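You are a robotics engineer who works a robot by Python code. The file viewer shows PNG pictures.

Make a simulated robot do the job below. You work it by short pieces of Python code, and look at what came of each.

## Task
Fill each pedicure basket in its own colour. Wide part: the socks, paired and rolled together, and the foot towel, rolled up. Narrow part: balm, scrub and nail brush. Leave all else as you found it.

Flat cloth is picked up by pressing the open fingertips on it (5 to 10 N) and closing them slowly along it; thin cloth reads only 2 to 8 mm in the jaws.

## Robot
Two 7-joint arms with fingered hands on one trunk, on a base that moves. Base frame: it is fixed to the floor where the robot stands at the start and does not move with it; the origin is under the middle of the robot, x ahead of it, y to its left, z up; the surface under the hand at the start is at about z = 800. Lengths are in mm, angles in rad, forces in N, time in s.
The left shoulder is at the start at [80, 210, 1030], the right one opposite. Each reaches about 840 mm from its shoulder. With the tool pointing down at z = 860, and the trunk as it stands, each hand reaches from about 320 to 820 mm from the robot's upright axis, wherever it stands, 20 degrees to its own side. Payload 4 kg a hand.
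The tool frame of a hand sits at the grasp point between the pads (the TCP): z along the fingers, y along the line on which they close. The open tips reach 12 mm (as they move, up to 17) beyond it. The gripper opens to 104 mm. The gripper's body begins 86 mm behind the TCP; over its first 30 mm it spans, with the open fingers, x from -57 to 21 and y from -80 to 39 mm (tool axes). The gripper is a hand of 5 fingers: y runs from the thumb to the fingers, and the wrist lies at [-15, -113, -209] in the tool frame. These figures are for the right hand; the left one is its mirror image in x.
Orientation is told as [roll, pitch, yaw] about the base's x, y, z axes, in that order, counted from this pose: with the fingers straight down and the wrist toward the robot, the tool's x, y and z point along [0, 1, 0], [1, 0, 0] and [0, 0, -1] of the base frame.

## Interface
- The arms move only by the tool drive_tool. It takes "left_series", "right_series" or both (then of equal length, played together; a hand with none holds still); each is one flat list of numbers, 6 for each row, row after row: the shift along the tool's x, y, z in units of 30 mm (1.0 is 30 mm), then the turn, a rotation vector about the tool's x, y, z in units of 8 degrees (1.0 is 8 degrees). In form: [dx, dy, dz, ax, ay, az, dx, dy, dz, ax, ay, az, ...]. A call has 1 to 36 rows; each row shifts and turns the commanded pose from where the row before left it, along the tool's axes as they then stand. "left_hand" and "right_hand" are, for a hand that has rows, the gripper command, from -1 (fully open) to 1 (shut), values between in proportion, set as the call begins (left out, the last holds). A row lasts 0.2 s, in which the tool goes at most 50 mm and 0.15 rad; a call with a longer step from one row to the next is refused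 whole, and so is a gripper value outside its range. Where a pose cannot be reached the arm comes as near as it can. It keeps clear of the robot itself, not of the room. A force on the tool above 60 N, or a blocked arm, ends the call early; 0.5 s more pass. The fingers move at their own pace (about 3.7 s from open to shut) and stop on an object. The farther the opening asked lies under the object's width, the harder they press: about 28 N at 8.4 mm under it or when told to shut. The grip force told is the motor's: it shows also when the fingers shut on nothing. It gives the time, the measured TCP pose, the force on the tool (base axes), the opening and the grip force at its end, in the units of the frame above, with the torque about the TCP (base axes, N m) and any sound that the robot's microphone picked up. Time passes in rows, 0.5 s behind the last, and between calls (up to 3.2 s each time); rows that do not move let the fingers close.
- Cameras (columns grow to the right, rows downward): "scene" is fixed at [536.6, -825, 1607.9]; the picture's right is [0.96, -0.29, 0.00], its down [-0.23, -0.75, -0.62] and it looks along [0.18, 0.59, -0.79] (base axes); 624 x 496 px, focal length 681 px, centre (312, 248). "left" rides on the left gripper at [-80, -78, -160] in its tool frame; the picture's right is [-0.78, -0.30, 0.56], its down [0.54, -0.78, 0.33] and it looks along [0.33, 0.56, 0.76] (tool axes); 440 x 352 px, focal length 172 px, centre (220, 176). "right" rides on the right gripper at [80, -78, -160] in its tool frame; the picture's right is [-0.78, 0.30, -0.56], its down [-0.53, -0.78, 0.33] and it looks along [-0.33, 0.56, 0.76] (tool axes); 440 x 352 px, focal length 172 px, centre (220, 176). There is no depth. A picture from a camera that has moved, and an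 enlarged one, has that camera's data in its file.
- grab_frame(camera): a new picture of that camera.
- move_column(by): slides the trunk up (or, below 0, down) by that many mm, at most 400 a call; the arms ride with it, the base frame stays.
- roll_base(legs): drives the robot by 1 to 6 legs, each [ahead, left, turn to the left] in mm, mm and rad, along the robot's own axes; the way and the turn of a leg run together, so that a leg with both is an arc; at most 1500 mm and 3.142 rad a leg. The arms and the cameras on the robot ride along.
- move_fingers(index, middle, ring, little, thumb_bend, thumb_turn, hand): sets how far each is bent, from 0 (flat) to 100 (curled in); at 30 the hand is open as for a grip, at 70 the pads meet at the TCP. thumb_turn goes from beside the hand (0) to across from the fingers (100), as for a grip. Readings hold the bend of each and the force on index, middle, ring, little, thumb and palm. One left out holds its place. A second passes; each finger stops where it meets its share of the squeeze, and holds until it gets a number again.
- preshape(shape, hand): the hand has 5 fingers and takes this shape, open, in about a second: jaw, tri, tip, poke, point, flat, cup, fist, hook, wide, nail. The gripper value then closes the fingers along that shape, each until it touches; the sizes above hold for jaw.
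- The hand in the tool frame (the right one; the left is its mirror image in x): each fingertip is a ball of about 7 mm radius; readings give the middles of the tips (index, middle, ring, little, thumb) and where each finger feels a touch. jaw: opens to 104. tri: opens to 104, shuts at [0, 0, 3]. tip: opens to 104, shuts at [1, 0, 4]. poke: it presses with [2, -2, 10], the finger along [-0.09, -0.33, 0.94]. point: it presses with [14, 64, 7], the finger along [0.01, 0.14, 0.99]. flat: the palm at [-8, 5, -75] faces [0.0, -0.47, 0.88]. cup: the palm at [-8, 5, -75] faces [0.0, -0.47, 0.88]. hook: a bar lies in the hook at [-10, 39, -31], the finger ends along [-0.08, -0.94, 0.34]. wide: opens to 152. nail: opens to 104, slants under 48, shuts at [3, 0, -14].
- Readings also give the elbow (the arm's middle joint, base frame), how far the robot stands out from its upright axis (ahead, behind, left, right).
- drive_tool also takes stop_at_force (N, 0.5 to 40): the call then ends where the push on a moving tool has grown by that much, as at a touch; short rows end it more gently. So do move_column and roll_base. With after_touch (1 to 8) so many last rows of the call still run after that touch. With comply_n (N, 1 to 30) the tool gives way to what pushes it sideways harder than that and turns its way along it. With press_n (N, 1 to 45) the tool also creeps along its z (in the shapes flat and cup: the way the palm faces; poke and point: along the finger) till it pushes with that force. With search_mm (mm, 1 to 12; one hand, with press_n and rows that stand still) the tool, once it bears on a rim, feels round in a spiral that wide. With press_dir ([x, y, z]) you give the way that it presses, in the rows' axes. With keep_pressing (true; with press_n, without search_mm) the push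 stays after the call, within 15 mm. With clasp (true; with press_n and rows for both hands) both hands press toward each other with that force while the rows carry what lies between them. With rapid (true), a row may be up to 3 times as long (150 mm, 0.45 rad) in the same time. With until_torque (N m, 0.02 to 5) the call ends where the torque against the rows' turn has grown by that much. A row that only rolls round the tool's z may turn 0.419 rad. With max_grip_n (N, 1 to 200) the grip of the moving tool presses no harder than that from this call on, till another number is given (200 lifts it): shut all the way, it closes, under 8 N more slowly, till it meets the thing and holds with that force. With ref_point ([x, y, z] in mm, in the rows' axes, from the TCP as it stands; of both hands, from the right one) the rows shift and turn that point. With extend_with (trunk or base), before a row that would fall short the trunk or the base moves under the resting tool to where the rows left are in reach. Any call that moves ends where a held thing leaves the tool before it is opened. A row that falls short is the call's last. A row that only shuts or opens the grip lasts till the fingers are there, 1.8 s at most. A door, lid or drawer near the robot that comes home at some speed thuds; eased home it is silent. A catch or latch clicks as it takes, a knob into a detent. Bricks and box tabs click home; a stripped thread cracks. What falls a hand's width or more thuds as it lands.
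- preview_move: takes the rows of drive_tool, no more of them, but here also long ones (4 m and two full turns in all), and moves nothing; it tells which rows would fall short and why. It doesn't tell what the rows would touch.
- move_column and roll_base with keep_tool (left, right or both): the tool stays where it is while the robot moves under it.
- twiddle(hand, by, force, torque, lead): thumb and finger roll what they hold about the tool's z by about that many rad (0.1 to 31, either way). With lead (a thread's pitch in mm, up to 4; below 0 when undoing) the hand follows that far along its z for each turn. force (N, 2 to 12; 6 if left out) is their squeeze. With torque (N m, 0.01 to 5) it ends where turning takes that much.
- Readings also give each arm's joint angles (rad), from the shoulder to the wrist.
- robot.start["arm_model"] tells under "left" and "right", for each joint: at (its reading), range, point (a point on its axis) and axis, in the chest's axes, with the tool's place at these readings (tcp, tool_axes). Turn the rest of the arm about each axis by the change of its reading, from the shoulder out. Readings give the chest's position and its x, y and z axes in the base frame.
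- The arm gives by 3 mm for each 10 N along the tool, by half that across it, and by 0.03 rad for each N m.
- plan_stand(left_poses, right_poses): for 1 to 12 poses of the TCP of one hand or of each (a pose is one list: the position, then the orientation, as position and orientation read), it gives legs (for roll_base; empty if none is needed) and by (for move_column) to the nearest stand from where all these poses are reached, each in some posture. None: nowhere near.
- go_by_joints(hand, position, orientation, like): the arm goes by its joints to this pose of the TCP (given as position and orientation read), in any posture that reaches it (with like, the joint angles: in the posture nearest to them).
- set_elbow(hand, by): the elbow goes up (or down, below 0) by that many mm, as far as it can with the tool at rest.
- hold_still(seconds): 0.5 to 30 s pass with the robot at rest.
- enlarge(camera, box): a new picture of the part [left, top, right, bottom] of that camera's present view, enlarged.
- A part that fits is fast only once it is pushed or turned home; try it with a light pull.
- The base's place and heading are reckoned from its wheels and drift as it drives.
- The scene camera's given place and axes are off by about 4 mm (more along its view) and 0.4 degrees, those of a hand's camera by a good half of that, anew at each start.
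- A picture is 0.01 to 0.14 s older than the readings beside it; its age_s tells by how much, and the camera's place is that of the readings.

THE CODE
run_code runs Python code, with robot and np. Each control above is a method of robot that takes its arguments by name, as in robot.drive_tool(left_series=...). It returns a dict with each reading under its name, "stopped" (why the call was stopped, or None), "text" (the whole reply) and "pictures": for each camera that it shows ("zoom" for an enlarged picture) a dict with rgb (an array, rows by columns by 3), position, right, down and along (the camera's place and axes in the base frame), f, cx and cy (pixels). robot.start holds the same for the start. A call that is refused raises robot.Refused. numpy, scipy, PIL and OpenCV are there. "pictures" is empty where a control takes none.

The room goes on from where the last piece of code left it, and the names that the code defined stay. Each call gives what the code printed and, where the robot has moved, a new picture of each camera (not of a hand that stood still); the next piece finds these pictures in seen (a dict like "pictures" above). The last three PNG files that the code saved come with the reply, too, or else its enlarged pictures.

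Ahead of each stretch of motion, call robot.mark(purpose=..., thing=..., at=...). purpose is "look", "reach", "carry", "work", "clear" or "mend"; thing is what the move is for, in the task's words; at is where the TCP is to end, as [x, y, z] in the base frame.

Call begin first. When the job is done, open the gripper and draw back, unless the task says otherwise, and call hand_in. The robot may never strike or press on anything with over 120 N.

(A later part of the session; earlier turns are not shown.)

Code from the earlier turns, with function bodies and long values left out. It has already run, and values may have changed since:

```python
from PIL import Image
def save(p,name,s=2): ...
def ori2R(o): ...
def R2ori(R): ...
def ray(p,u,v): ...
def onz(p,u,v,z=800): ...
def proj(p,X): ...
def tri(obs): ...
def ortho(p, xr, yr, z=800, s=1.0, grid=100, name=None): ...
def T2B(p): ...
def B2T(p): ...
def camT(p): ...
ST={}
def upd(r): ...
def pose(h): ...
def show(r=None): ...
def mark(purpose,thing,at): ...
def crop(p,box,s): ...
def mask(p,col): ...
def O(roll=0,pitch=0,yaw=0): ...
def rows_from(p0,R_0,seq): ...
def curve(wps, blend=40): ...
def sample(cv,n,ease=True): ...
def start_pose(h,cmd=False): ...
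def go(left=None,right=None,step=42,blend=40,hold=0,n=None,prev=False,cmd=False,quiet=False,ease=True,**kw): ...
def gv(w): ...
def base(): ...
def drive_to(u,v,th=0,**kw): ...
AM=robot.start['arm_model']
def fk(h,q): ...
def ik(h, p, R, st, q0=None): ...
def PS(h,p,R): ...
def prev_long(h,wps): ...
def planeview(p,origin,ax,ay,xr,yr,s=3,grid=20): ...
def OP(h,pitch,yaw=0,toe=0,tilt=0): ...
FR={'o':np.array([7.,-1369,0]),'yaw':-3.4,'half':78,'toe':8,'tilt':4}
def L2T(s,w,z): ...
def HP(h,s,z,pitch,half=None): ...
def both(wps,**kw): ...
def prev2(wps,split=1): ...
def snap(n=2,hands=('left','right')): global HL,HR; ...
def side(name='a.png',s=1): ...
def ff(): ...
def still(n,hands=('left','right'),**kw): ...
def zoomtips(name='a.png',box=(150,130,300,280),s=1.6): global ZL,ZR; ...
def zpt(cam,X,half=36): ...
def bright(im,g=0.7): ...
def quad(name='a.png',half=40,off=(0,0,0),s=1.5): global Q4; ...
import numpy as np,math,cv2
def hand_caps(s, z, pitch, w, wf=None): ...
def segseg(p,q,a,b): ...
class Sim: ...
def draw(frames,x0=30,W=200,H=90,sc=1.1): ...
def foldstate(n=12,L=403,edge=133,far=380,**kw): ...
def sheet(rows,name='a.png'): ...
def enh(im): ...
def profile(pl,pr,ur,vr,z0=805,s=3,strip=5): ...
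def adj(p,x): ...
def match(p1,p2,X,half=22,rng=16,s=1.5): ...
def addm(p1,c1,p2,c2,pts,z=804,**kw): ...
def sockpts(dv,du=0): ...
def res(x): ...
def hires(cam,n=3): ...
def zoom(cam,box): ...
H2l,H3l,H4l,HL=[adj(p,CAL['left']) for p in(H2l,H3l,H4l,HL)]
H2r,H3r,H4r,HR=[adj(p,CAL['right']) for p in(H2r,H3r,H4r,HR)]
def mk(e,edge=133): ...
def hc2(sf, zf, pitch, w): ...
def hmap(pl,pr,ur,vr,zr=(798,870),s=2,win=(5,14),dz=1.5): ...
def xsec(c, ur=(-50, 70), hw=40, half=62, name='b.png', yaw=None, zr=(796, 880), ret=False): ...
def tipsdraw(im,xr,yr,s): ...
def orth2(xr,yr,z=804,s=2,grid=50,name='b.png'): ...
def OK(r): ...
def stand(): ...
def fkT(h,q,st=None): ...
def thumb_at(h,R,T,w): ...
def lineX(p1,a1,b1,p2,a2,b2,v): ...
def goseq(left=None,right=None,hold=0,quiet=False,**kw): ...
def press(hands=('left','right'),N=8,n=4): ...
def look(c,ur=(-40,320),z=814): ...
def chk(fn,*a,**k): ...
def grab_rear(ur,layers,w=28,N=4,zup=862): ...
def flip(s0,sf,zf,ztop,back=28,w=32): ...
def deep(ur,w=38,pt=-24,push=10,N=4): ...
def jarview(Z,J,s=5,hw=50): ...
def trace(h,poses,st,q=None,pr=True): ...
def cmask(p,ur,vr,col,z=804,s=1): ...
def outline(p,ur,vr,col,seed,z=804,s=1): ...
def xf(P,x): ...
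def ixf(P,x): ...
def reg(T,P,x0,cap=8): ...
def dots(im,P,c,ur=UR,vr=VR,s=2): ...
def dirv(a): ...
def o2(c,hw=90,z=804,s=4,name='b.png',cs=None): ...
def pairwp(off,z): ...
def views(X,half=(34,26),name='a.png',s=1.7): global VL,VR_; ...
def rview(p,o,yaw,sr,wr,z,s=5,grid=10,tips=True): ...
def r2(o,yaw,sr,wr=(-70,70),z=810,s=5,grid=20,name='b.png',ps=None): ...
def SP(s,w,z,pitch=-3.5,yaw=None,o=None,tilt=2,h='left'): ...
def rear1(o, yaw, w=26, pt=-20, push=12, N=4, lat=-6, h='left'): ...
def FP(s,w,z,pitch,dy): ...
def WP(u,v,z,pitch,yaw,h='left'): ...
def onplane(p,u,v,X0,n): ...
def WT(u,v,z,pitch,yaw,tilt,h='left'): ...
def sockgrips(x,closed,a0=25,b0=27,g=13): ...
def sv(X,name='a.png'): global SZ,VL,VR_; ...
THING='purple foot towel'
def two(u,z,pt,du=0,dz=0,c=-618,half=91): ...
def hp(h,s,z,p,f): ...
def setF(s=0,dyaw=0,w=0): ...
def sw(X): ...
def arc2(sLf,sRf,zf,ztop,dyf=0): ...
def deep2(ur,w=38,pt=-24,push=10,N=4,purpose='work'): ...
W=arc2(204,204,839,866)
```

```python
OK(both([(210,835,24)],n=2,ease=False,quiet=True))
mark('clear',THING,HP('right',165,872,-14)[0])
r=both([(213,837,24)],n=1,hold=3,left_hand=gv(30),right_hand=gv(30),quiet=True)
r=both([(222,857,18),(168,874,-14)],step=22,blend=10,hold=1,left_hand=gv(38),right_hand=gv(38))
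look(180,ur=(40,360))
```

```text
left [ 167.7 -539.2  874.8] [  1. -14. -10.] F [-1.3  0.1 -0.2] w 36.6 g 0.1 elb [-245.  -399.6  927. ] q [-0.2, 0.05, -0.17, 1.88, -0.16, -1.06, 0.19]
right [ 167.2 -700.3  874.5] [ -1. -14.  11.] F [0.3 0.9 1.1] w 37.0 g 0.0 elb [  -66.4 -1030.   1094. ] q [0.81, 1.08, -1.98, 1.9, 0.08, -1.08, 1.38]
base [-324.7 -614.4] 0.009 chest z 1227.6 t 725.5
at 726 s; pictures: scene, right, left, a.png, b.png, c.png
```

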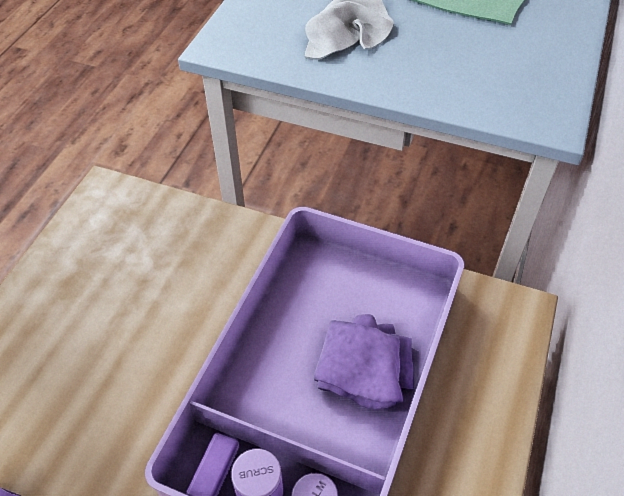

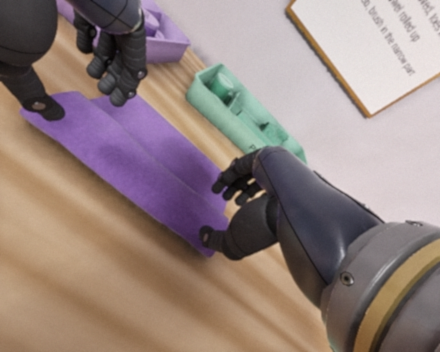

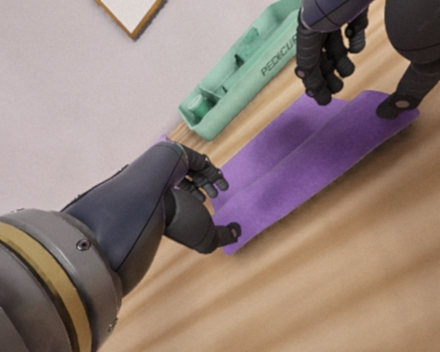

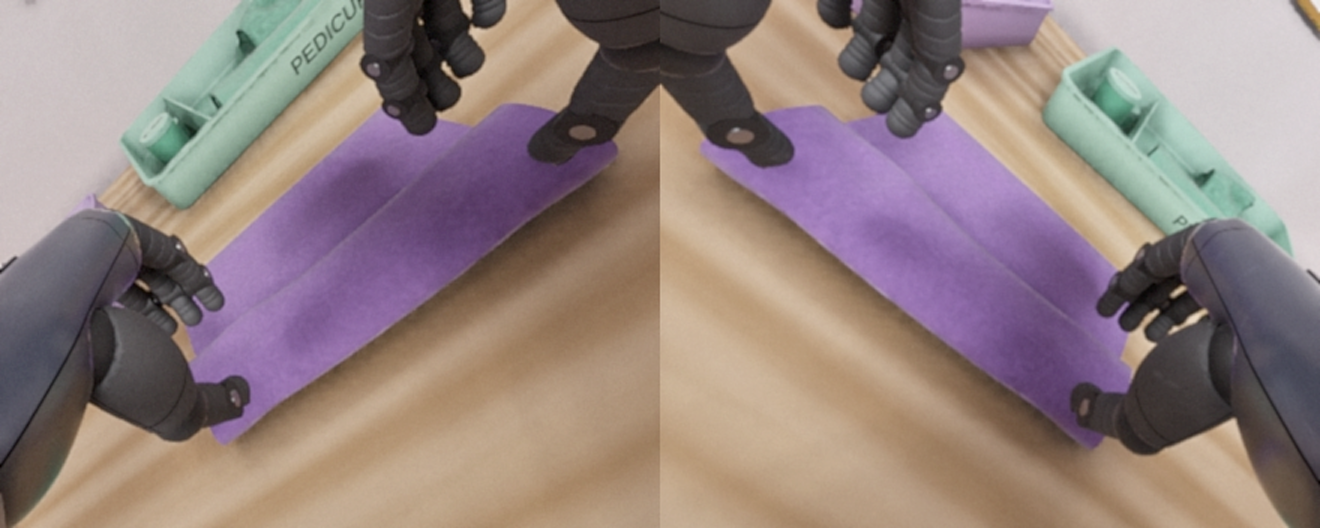

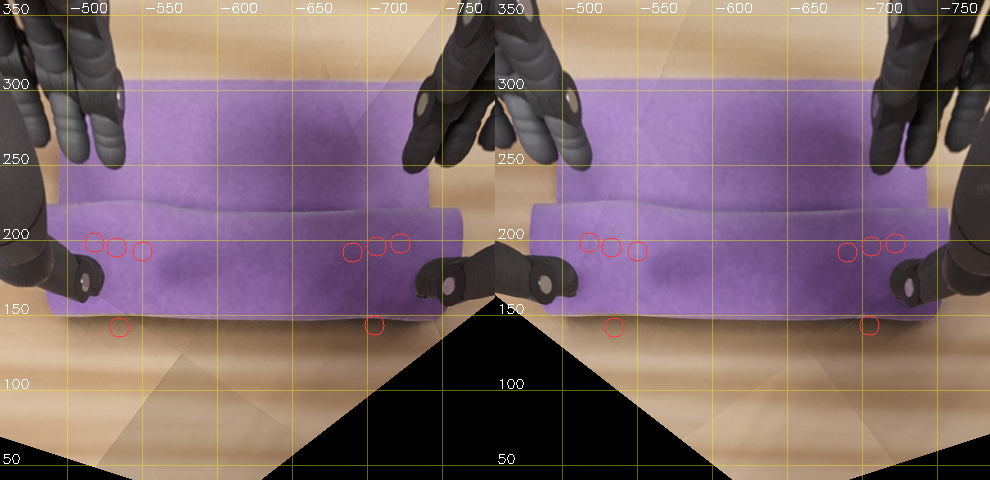

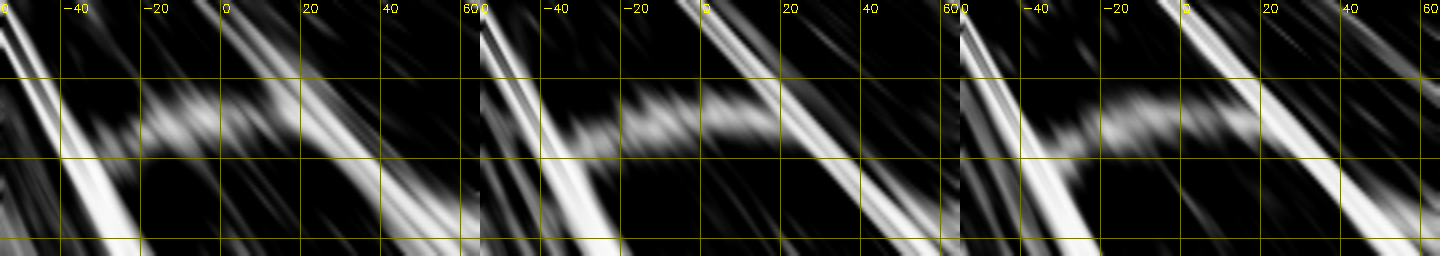

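```python
s0=deep2(144,w=40,pt=-24,push=11,N=5)
tl=np.array(ST['left_fingertips']);tr=np.array(ST['right_fingertips'])
print(tl[:,1].round(),tr[:,1].round())
zoomtips(box=(0,40,320,296),s=1.5)
```

```text
left ff [0.0, 0.0, 0.0, 0.1, 1.2, 0.1] tips [[183.4, -550.5, 830.2], [186.1, -534.2, 831.2], [187.6, -518.1, 835.7], [134.2, -535.7, 809.7]]
right ff [0.0, 0.0, 0.0, 0.1, 3.8, 0.0] tips [[182.7, -690.0, 830.8], [185.7, -706.5, 832.0], [187.4, -721.6, 835.5], [133.6, -704.7, 811.3]]
left [ 169.3 -541.1  823.9] [  3. -24. -11.] F [ 1.  -2.6  6.2] w 2.2 g 16.5 elb [-293.6 -389.7  931. ] q [-0.2, -0.12, -0.18, 1.74, -0.38, -0.6, 0.36]
right [ 168.3 -699.3  823.5] [ -2. -24.  11.] F [-1.2  3.9  6.6] w 3.8 g 15.9 elb [  -97.8 -1019.7  1049. ] q [0.88, 0.9, -2.17, 1.76, -0.41, -1.0, 1.59]
base [-324.7 -614.4] 0.009 chest z 1227.1 t 730.2
left ff [0.1, 0.0, 0.0, 0.0, 0.1, 0.0] tips [[179.0, -549.1, 822.6], [179.2, -531.5, 824.1], [177.3, -513.8, 825.0], [164.0, -540.5, 819.0]]
right ff [0.1, 0.0, 0.0, 0.0, 0.1, 0.0] tips [[177.4, -691.6, 822.9], [179.9, -708.0, 823.3], [178.3, -726.3, 825.9], [160.4, -698.4, 818.8]]
[10.  7.  3.  3. -7.] [ 9.  9.  5.  5. -9.]
at 730 s; pictures: scene, right, left, a.png
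```

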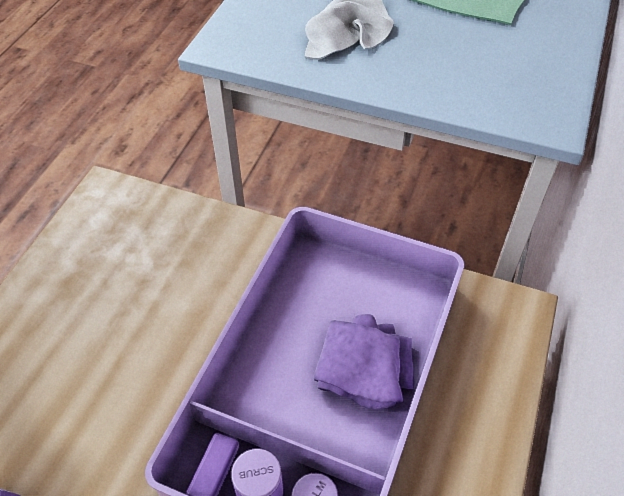

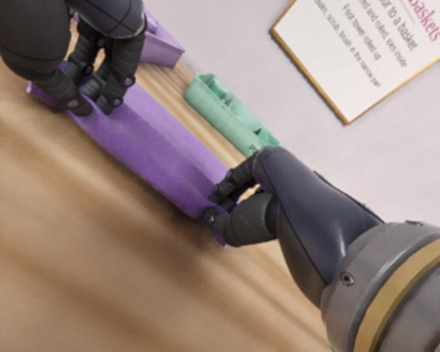

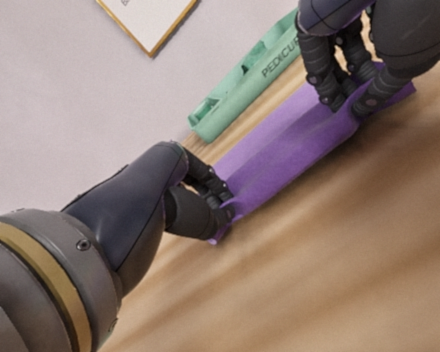

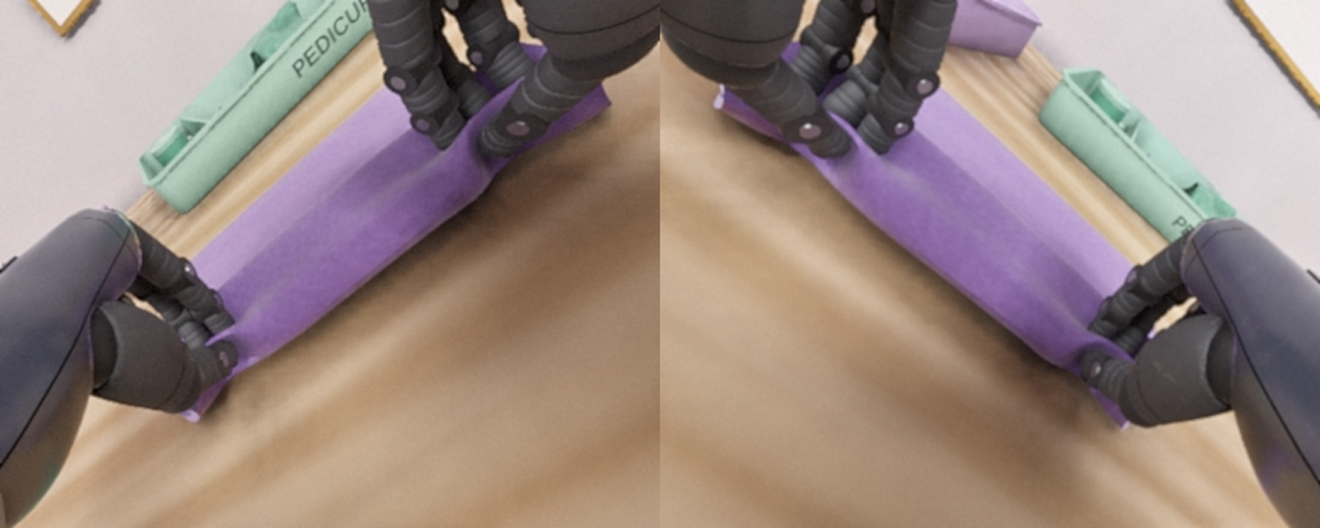

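```python
W=arc2(268,268,841,870)
chk(go,**W,step=18,blend=12)
mark('work',THING,W['right'][-1][0])
r=go(**W,step=18,blend=12,hold=1)
look(240,ur=(100,400))
```

```text
left [ 267.6 -540.   836.9] [ -6.  24. -11.] F [-2.6 -2.7  0.1] w 0.0 g 16.5 elb [ -33.7 -435.2 1012. ] q [-0.16, 0.84, -0.07, 0.87, 0.14, -1.48, 0.08]
right [ 269.3 -700.   837.9] [ 7. 24. 11.] F [-1.3  4.4  2.9] w 1.4 g 16.4 elb [  28.2 -929.4 1139. ] q [0.31, 1.27, -1.63, 0.9, 1.35, -1.09, 0.5]
base [-324.7 -614.4] 0.009 chest z 1227.1 t 734.4
at 734 s; pictures: scene, right, left, a.png, b.png, c.png
```

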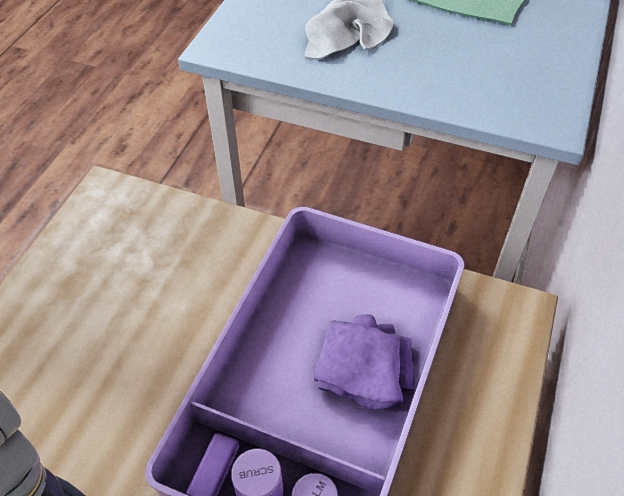

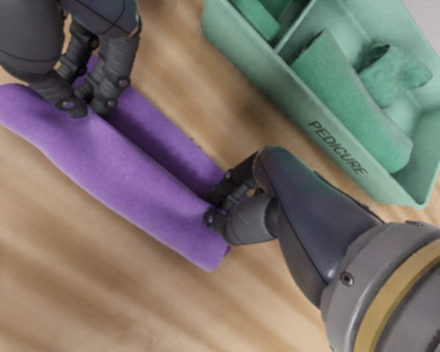

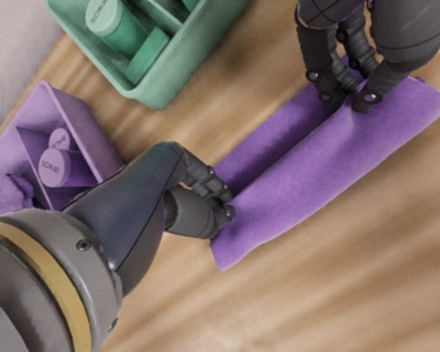

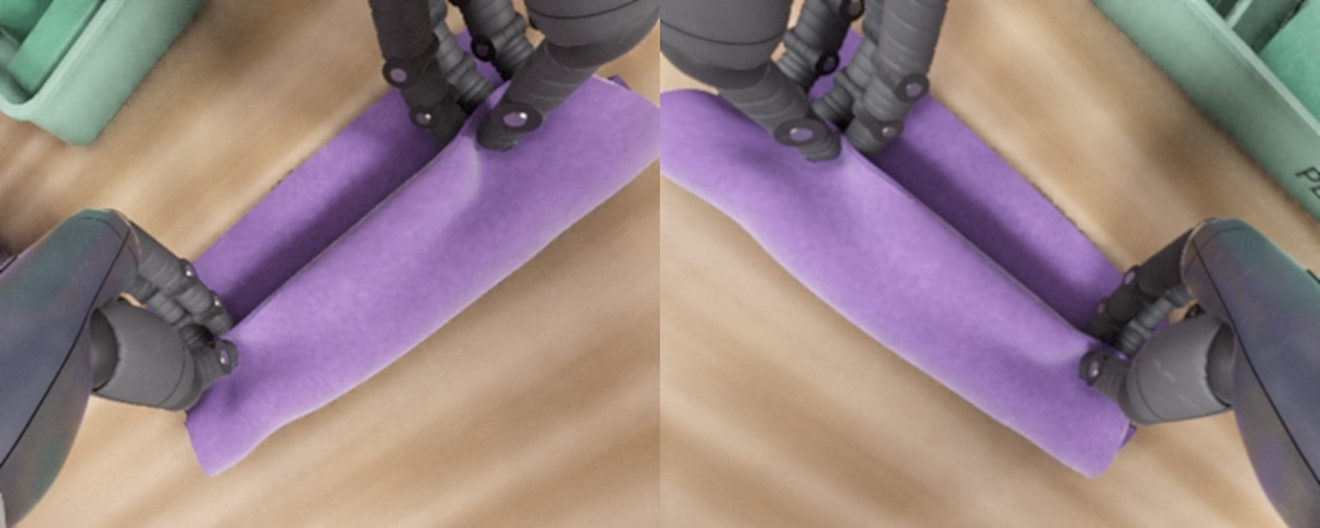

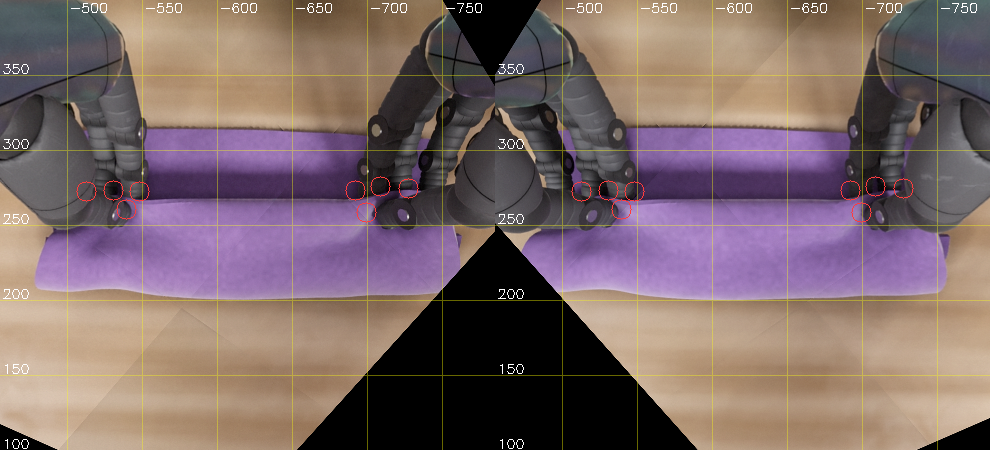

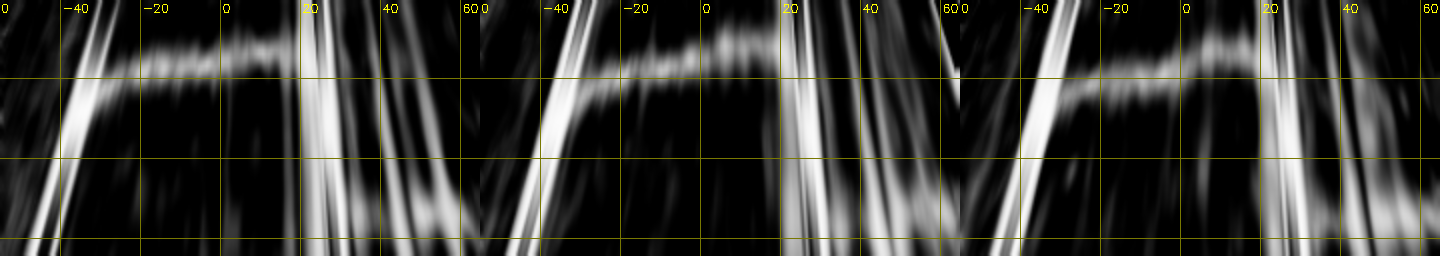

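```python
OK(both([(275,837,24)],n=2,ease=False,quiet=True))
mark('clear',THING,HP('right',230,880,-16)[0])
r=both([(279,838,24)],n=1,hold=3,left_hand=gv(30),right_hand=gv(30),quiet=True)
r=both([(291,860,18),(268,882,4),(230,882,-16)],step=22,blend=10,hold=1,left_hand=gv(44),right_hand=gv(44))
look(243,ur=(100,400))
```

```text
left [ 229.4 -539.9  882.2] [  1. -16. -11.] F [-1.  -0.4  0.1] w 42.6 g 0.0 elb [-194.9 -408.3  930.9] q [-0.17, 0.22, -0.15, 1.7, -0.11, -1.0, 0.15]
right [ 229.  -700.7  882.6] [ -1. -16.  11.] F [1.2 0.3 1.3] w 43.7 g 0.0 elb [  -37.6 -1018.4  1119. ] q [0.7, 1.18, -1.91, 1.72, 0.17, -0.95, 1.39]
base [-324.7 -614.4] 0.009 chest z 1227.9 t 739.8
at 740 s; pictures: scene, right, left, a.png, b.png, c.png
```

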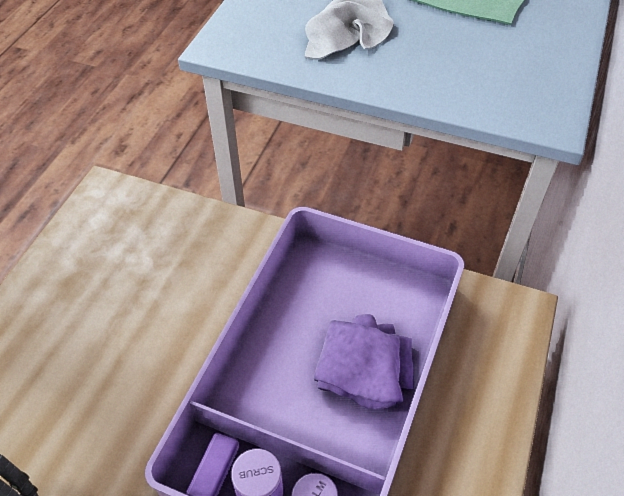

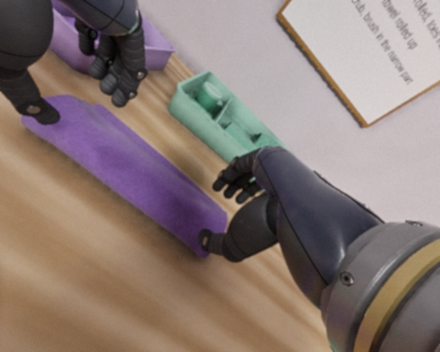

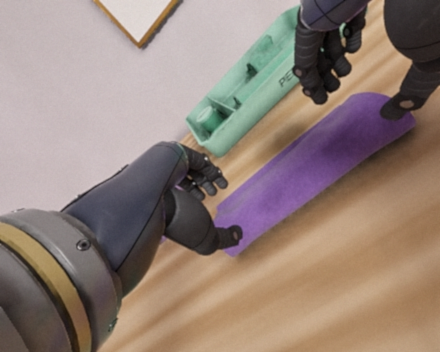

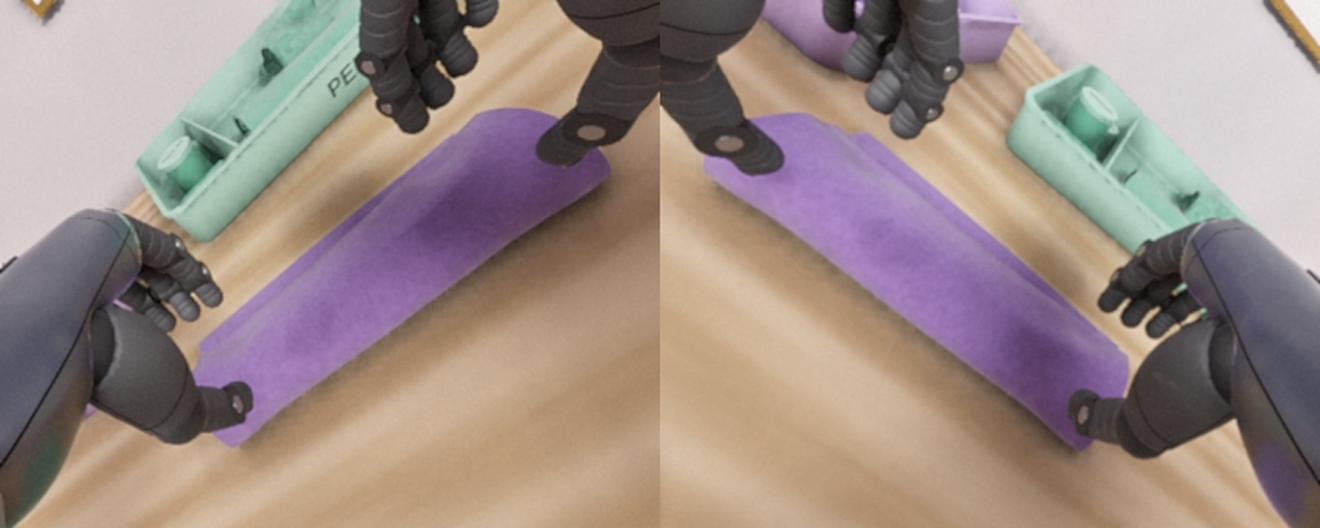

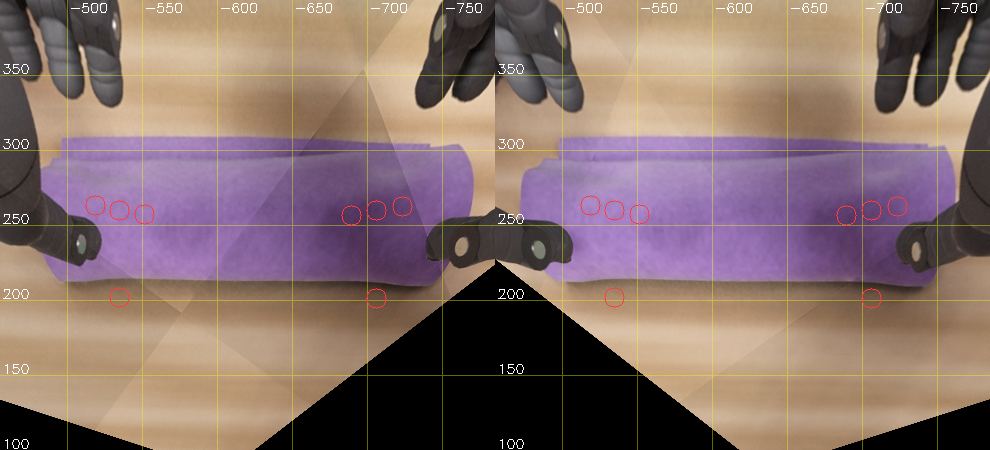

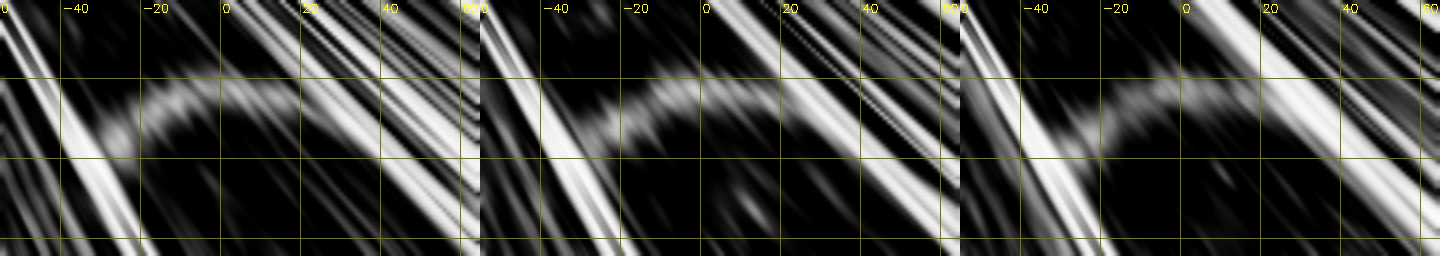

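```python
FB=dict(o=np.array([0.,-172,0]),yaw=-1.5,half=79.5,toe=10,tilt=2)
Fs=dict(FR)
for st in ((-140,-375,0,1230),(-145,-375,0.15,1230),(-150,-375,0.25,1230)):
    print(st)
    for h in('left','right'):
        FR.update(Fs); 
        q=trace(h,[HP(h,250,1000,-8)],(-324.7,-614.4,0.009,1230),pr=False)
        FR.update(FB)
        trace(h,[HP(h,440,990,-6),HP(h,440,912,0),HP(h,385,872,14),HP(h,445,843,22)],st,q=q)
FR.update(Fs)
print(AM['right']['range'])
```

```text
(-140, -375, 0, 1230)
left [ 442. -104.  990.] [ -1.  -6. -12.] e 0.0 [ 0.2  0.7  0.1  1.6  0.3 -1.6 -0.4] elb [ 104. -129.  981.]
left [ 442. -104.  912.] [ -2.   0. -12.] e 0.0 [ 0.2  0.6  0.1  1.4  0.3 -1.5 -0.4] elb [  85. -134.  969.]
left [ 387. -103.  872.] [ -4.  14. -12.] e 0.0 [ 0.2  0.6  0.1  1.4  0.2 -1.6 -0.4] elb [  75. -134.  963.]
left [ 447. -104.  843.] [ -6.  22. -12.] e 0.0 [ 0.2  0.8  0.   0.9  0.2 -1.5 -0.4] elb [ 138. -125. 1008.]
right [ 438. -263.  990.] [ 1. -6.  9.] e 0.0 [-0.   1.5 -1.6  1.2  0.8 -1.2  1.3] elb [ 237. -594. 1199.]
right [ 438. -263.  912.] [2. 0. 8.] e 0.0 [-0.1  1.3 -1.6  1.1  0.8 -1.1  1.2] elb [ 231. -584. 1162.]
right [ 383. -262.  872.] [ 4. 14.  9.] e 0.0 [-0.1  1.3 -1.6  1.1  1.  -1.2  1.1] elb [ 225. -582. 1140.]
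right [ 443. -263.  843.] [ 6. 22.  9.] e 0.0 [-0.3  1.2 -1.4  0.5  1.2 -1.1  0.7] elb [ 216. -519. 1134.]
(-145, -375, 0.15, 1230)
left [ 442. -104.  990.] [ -1.  -6. -12.] e 0.0 [ 0.1  0.8  0.   1.4  0.3 -1.5 -0.3] elb [  85. -113.  996.]
left [ 442. -104.  912.] [ -2.   0. -12.] e 0.0 [ 0.1  0.7 -0.   1.3  0.3 -1.4 -0.4] elb [  71. -117.  985.]
left [ 387. -103.  872.] [ -4.  14. -12.] e 0.0 [ 0.1  0.7 -0.   1.3  0.2 -1.6 -0.3] elb [  63. -116.  979.]
left [ 447. -104.  843.] [ -6.  22. -12.] e 0.0 [ 0.   0.9 -0.   0.7  0.2 -1.4 -0.3] elb [ 130. -110. 1040.]
right [ 438. -263.  990.] [ 1. -6.  9.] e 0.0 [ 0.2  1.5 -1.6  1.4  0.8 -1.3  1.3] elb [ 261. -598. 1198.]
right [ 438. -263.  912.] [2. 0. 8.] e 0.0 [ 0.2  1.3 -1.6  1.2  0.8 -1.1  1.3] elb [ 255. -591. 1160.]
right [ 383. -262.  872.] [ 4. 14.  9.] e 0.0 [ 0.1  1.2 -1.6  1.2  0.9 -1.2  1.2] elb [ 248. -590. 1137.]
right [ 443. -263.  843.] [ 6. 22.  9.] e 0.0 [-0.   1.2 -1.5  0.7  1.1 -1.1  0.8] elb [ 245. -545. 1128.]
(-150, -375, 0.25, 1230)
left [ 442. -104.  990.] [ -1.  -6. -12.] e 0.0 [-0.   0.8 -0.   1.3  0.3 -1.4 -0.3] elb [  73. -105. 1010.]
left [ 442. -104.  912.] [ -2.   0. -12.] e 0.0 [-0.   0.8 -0.   1.1  0.3 -1.3 -0.3] elb [  62. -108. 1000.]
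left [ 387. -103.  872.] [ -4.  14. -12.] e 0.0 [-0.   0.7 -0.1  1.1  0.2 -1.5 -0.3] elb [  55. -107.  994.]
left [ 447. -104.  843.] [ -6.  22. -12.] e 0.0 [-0.1  1.1 -0.1  0.4  0.2 -1.3 -0.3] elb [ 127. -104. 1074.]
right [ 438. -263.  990.] [ 1. -6.  9.] e 0.0 [ 0.3  1.4 -1.6  1.5  0.7 -1.3  1.4] elb [ 273. -600. 1196.]
right [ 438. -263.  912.] [2. 0. 8.] e 0.0 [ 0.3  1.3 -1.7  1.3  0.7 -1.2  1.3] elb [ 267. -594. 1159.]
right [ 383. -262.  872.] [ 4. 14.  9.] e 0.0 [ 0.3  1.2 -1.6  1.3  0.9 -1.2  1.3] elb [ 260. -593. 1136.]
right [ 443. -263.  843.] [ 6. 22.  9.] e 0.0 [ 0.2  1.2 -1.5  0.8  1.1 -1.1  0.9] elb [ 259. -555. 1126.]
[[-1.8675, 1.8675], [-1.15192, 2.16421], [-2.56563, 2.56563], [0.03491, 2.56563], [-2.86234, 2.86234], [-2.00713, 2.00713], [-3.00197, 3.00197]]
at 740 s; pictures: none, as the robot has not moved
```

```python
s0=deep2(206,w=44,pt=-25,push=10,N=5,purpose='reach')
tl=np.array(ST['left_fingertips']);tr=np.array(ST['right_fingertips'])
print(tl[:,1].round(),tr[:,1].round())
zoomtips(box=(0,40,320,296),s=1.5)
```

```text
left ff [0.0, 0.0, 0.1, 0.1, 2.3, 0.0] tips [[248.2, -550.9, 834.2], [251.6, -533.5, 834.2], [253.5, -517.9, 838.8], [196.5, -534.6, 810.2]]
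right ff [0.0, 0.0, 0.1, 0.0, 0.0, 0.0] tips [[248.0, -689.9, 834.2], [251.5, -706.1, 835.7], [252.9, -723.5, 840.0], [196.0, -705.7, 810.5]]
left [ 231.6 -540.4  825.3] [  3. -25. -11.] F [ 0.6 -3.1  6.1] w 2.7 g 15.6 elb [-237.4 -401.4  927. ] q [-0.18, 0.08, -0.15, 1.57, -0.26, -0.58, 0.26]
right [ 230.  -699.1  826.8] [ -3. -25.  11.] F [-1.7  4.7  4. ] w 5.0 g 16.2 elb [  -67.8 -1004.8  1060. ] q [0.75, 0.95, -2.02, 1.59, -0.31, -0.89, 1.58]
base [-324.8 -614.5] 0.009 chest z 1227.3 t 745.6
left ff [0.1, 0.1, 0.0, 0.1, 0.0, 0.0] tips [[241.2, -548.5, 824.7], [244.7, -531.9, 826.1], [240.8, -513.3, 827.4], [224.3, -539.8, 818.8]]
right ff [0.0, 0.0, 0.0, 0.0, 0.0, 0.0] tips [[240.6, -690.4, 827.4], [241.9, -707.9, 827.4], [239.2, -725.7, 830.0], [222.3, -698.0, 821.8]]
[10. 10.  4.  4. -9.] [11.  9.  5.  6. -9.]
at 746 s; pictures: scene, right, left, a.png
```

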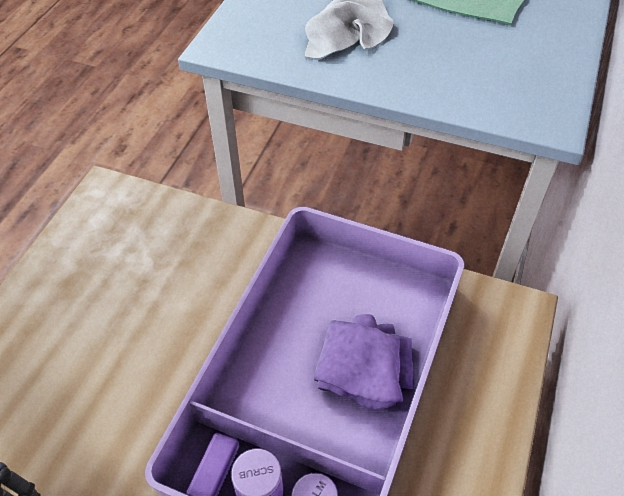

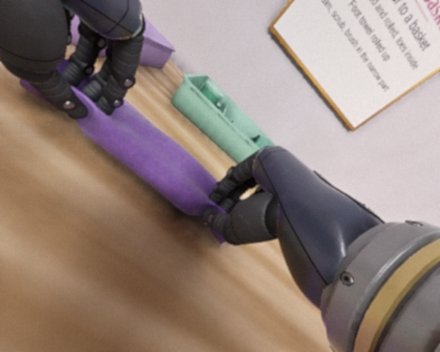

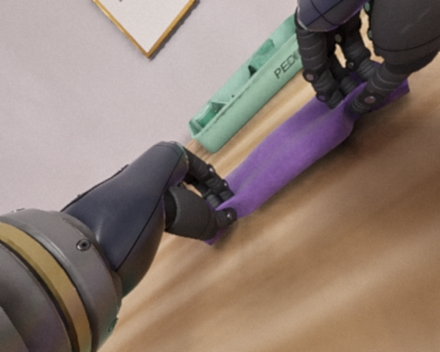

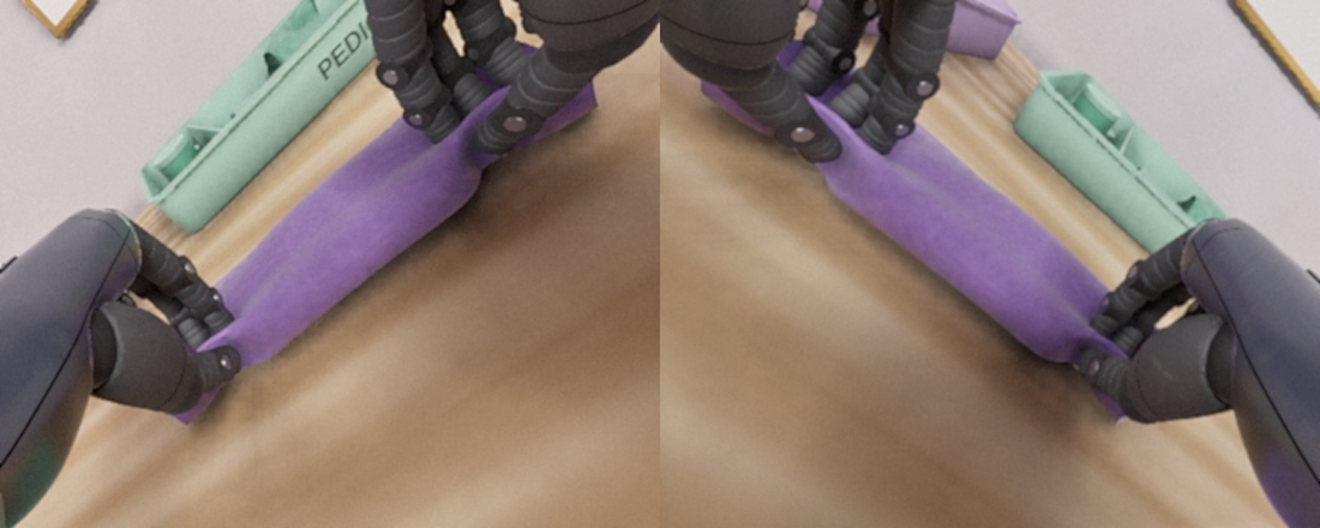

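```python
FR.update(half=79.3)
wp=[(240,852,-16),(258,880,-8),(266,912,-4)]
chk(both,wp,step=14,blend=10)
mark('carry',THING,HP('right',266,1000,-4)[0])
r=both(wp,step=14,blend=10,hold=1)
zoomtips(box=(0,40,320,296),s=1.7)
xsec(L2T(258,0,880),ur=(-60,60),hw=45,name='c.png',zr=(796,930))
```

```text
left [ 266.4 -540.2  908.1] [ -1.  -3. -10.] F [-1.6 -1.8 -0.7] w 1.8 g 15.2 elb [-105.5 -422.7  960. ] q [-0.16, 0.54, -0.12, 1.5, 0.01, -1.33, 0.12]
right [ 267.6 -700.6  909.9] [ 1. -4. 10.] F [-1.3  3.3  0.2] w 3.4 g 15.9 elb [   0.4 -997.5 1178. ] q [0.57, 1.39, -1.8, 1.52, 0.76, -0.91, 1.12]
base [-324.7 -614.4] 0.009 chest z 1227.0 t 749.0
at 749 s; pictures: scene, right, left, a.png, c.png
```

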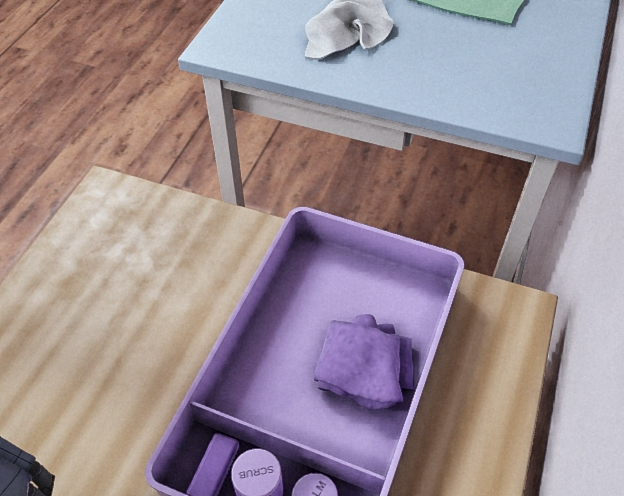

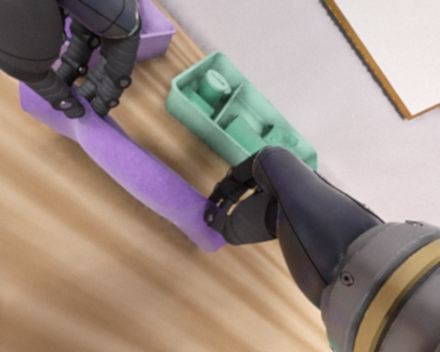

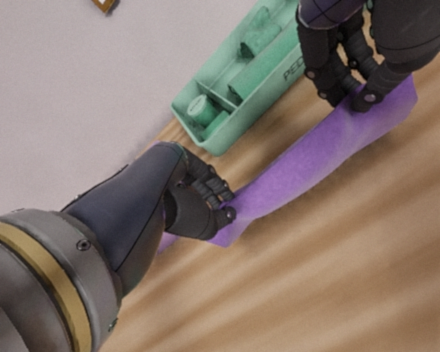

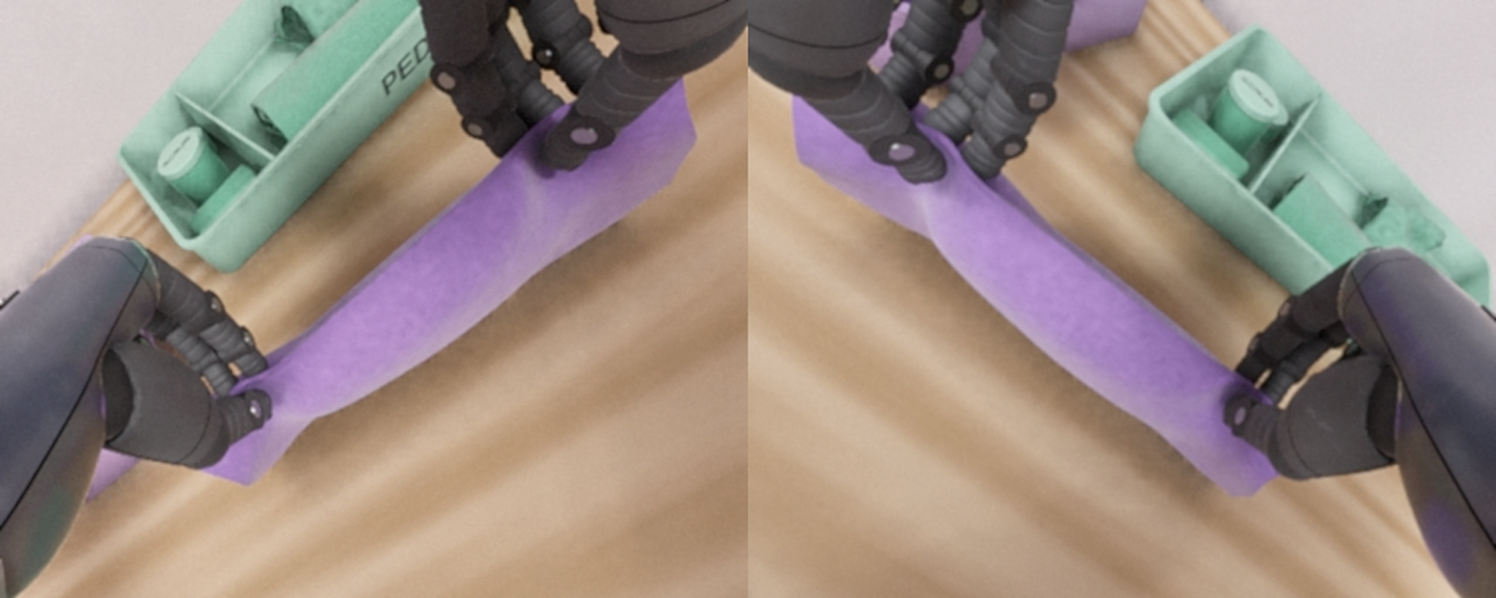

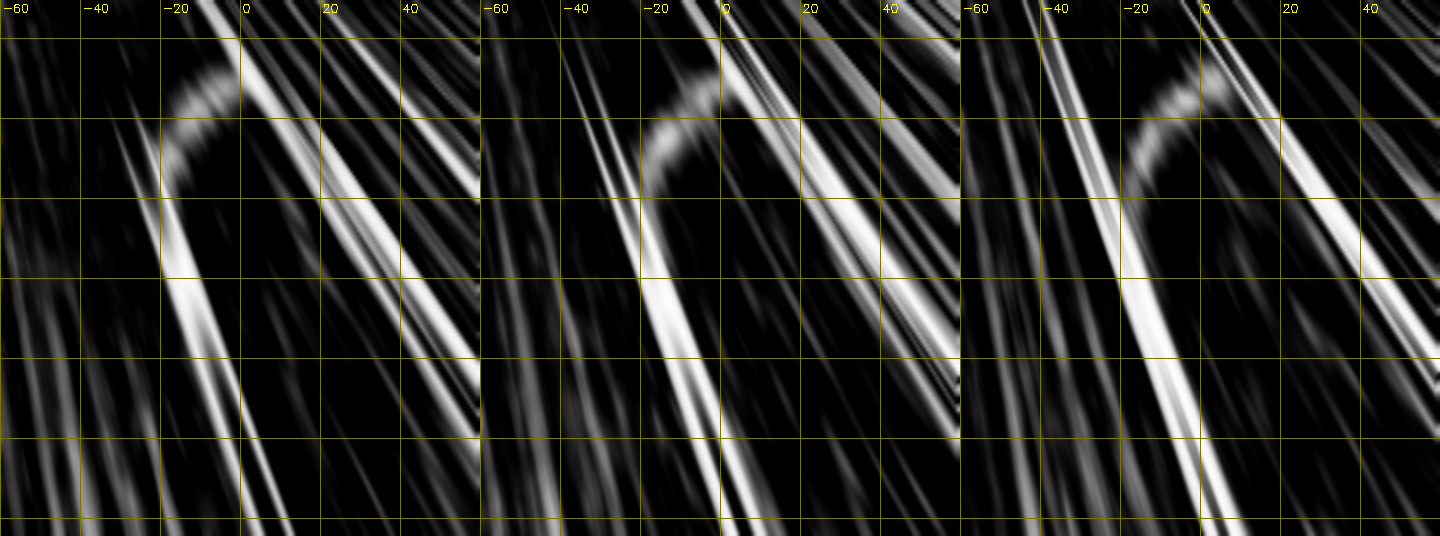

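```python
wp=[(258,1010,-6)]
chk(both,wp,step=20)
mark('carry',THING,np.array([445,-400,1010.]))
OK(both(wp,step=18,quiet=True))
drive_to(-143,-372,0.1)
snap(2); side(s=0.85)
S=zoom('scene',[100,200,440,470]); Image.fromarray(cv2.resize(bright(S['rgb']),None,fx=1.8,fy=1.8,interpolation=cv2.INTER_CUBIC)).save('c.png')
Image.fromarray(np.hstack([bright(ortho(p,(300,640),(-480,0),z=864,s=1.6,grid=50),.85) for p in(HL,HR)])).save('b.png')
```

```text
left [ 440.2 -253.5 1009.3] [-1. -6. -5.] F [-1.8 -2.1 -0.9] w 1.4 g 16.2 elb [ 111.1 -171.2  984. ] q [-0.17, 0.71, -0.12, 1.64, 0.02, -1.6, 0.12]
right [ 452.9 -412.3 1009.5] [ 1. -6. 15.] F [0.1 0.7 0.2] w 3.4 g 16.2 elb [ 217.2 -744.6 1232. ] q [0.61, 1.59, -1.65, 1.67, 0.93, -1.04, 1.09]
base [-131.9 -376.4] 0.088 chest z 1224.8 t 754.0
at 755 s; pictures: scene, right, left, a.png, c.png, b.png
```

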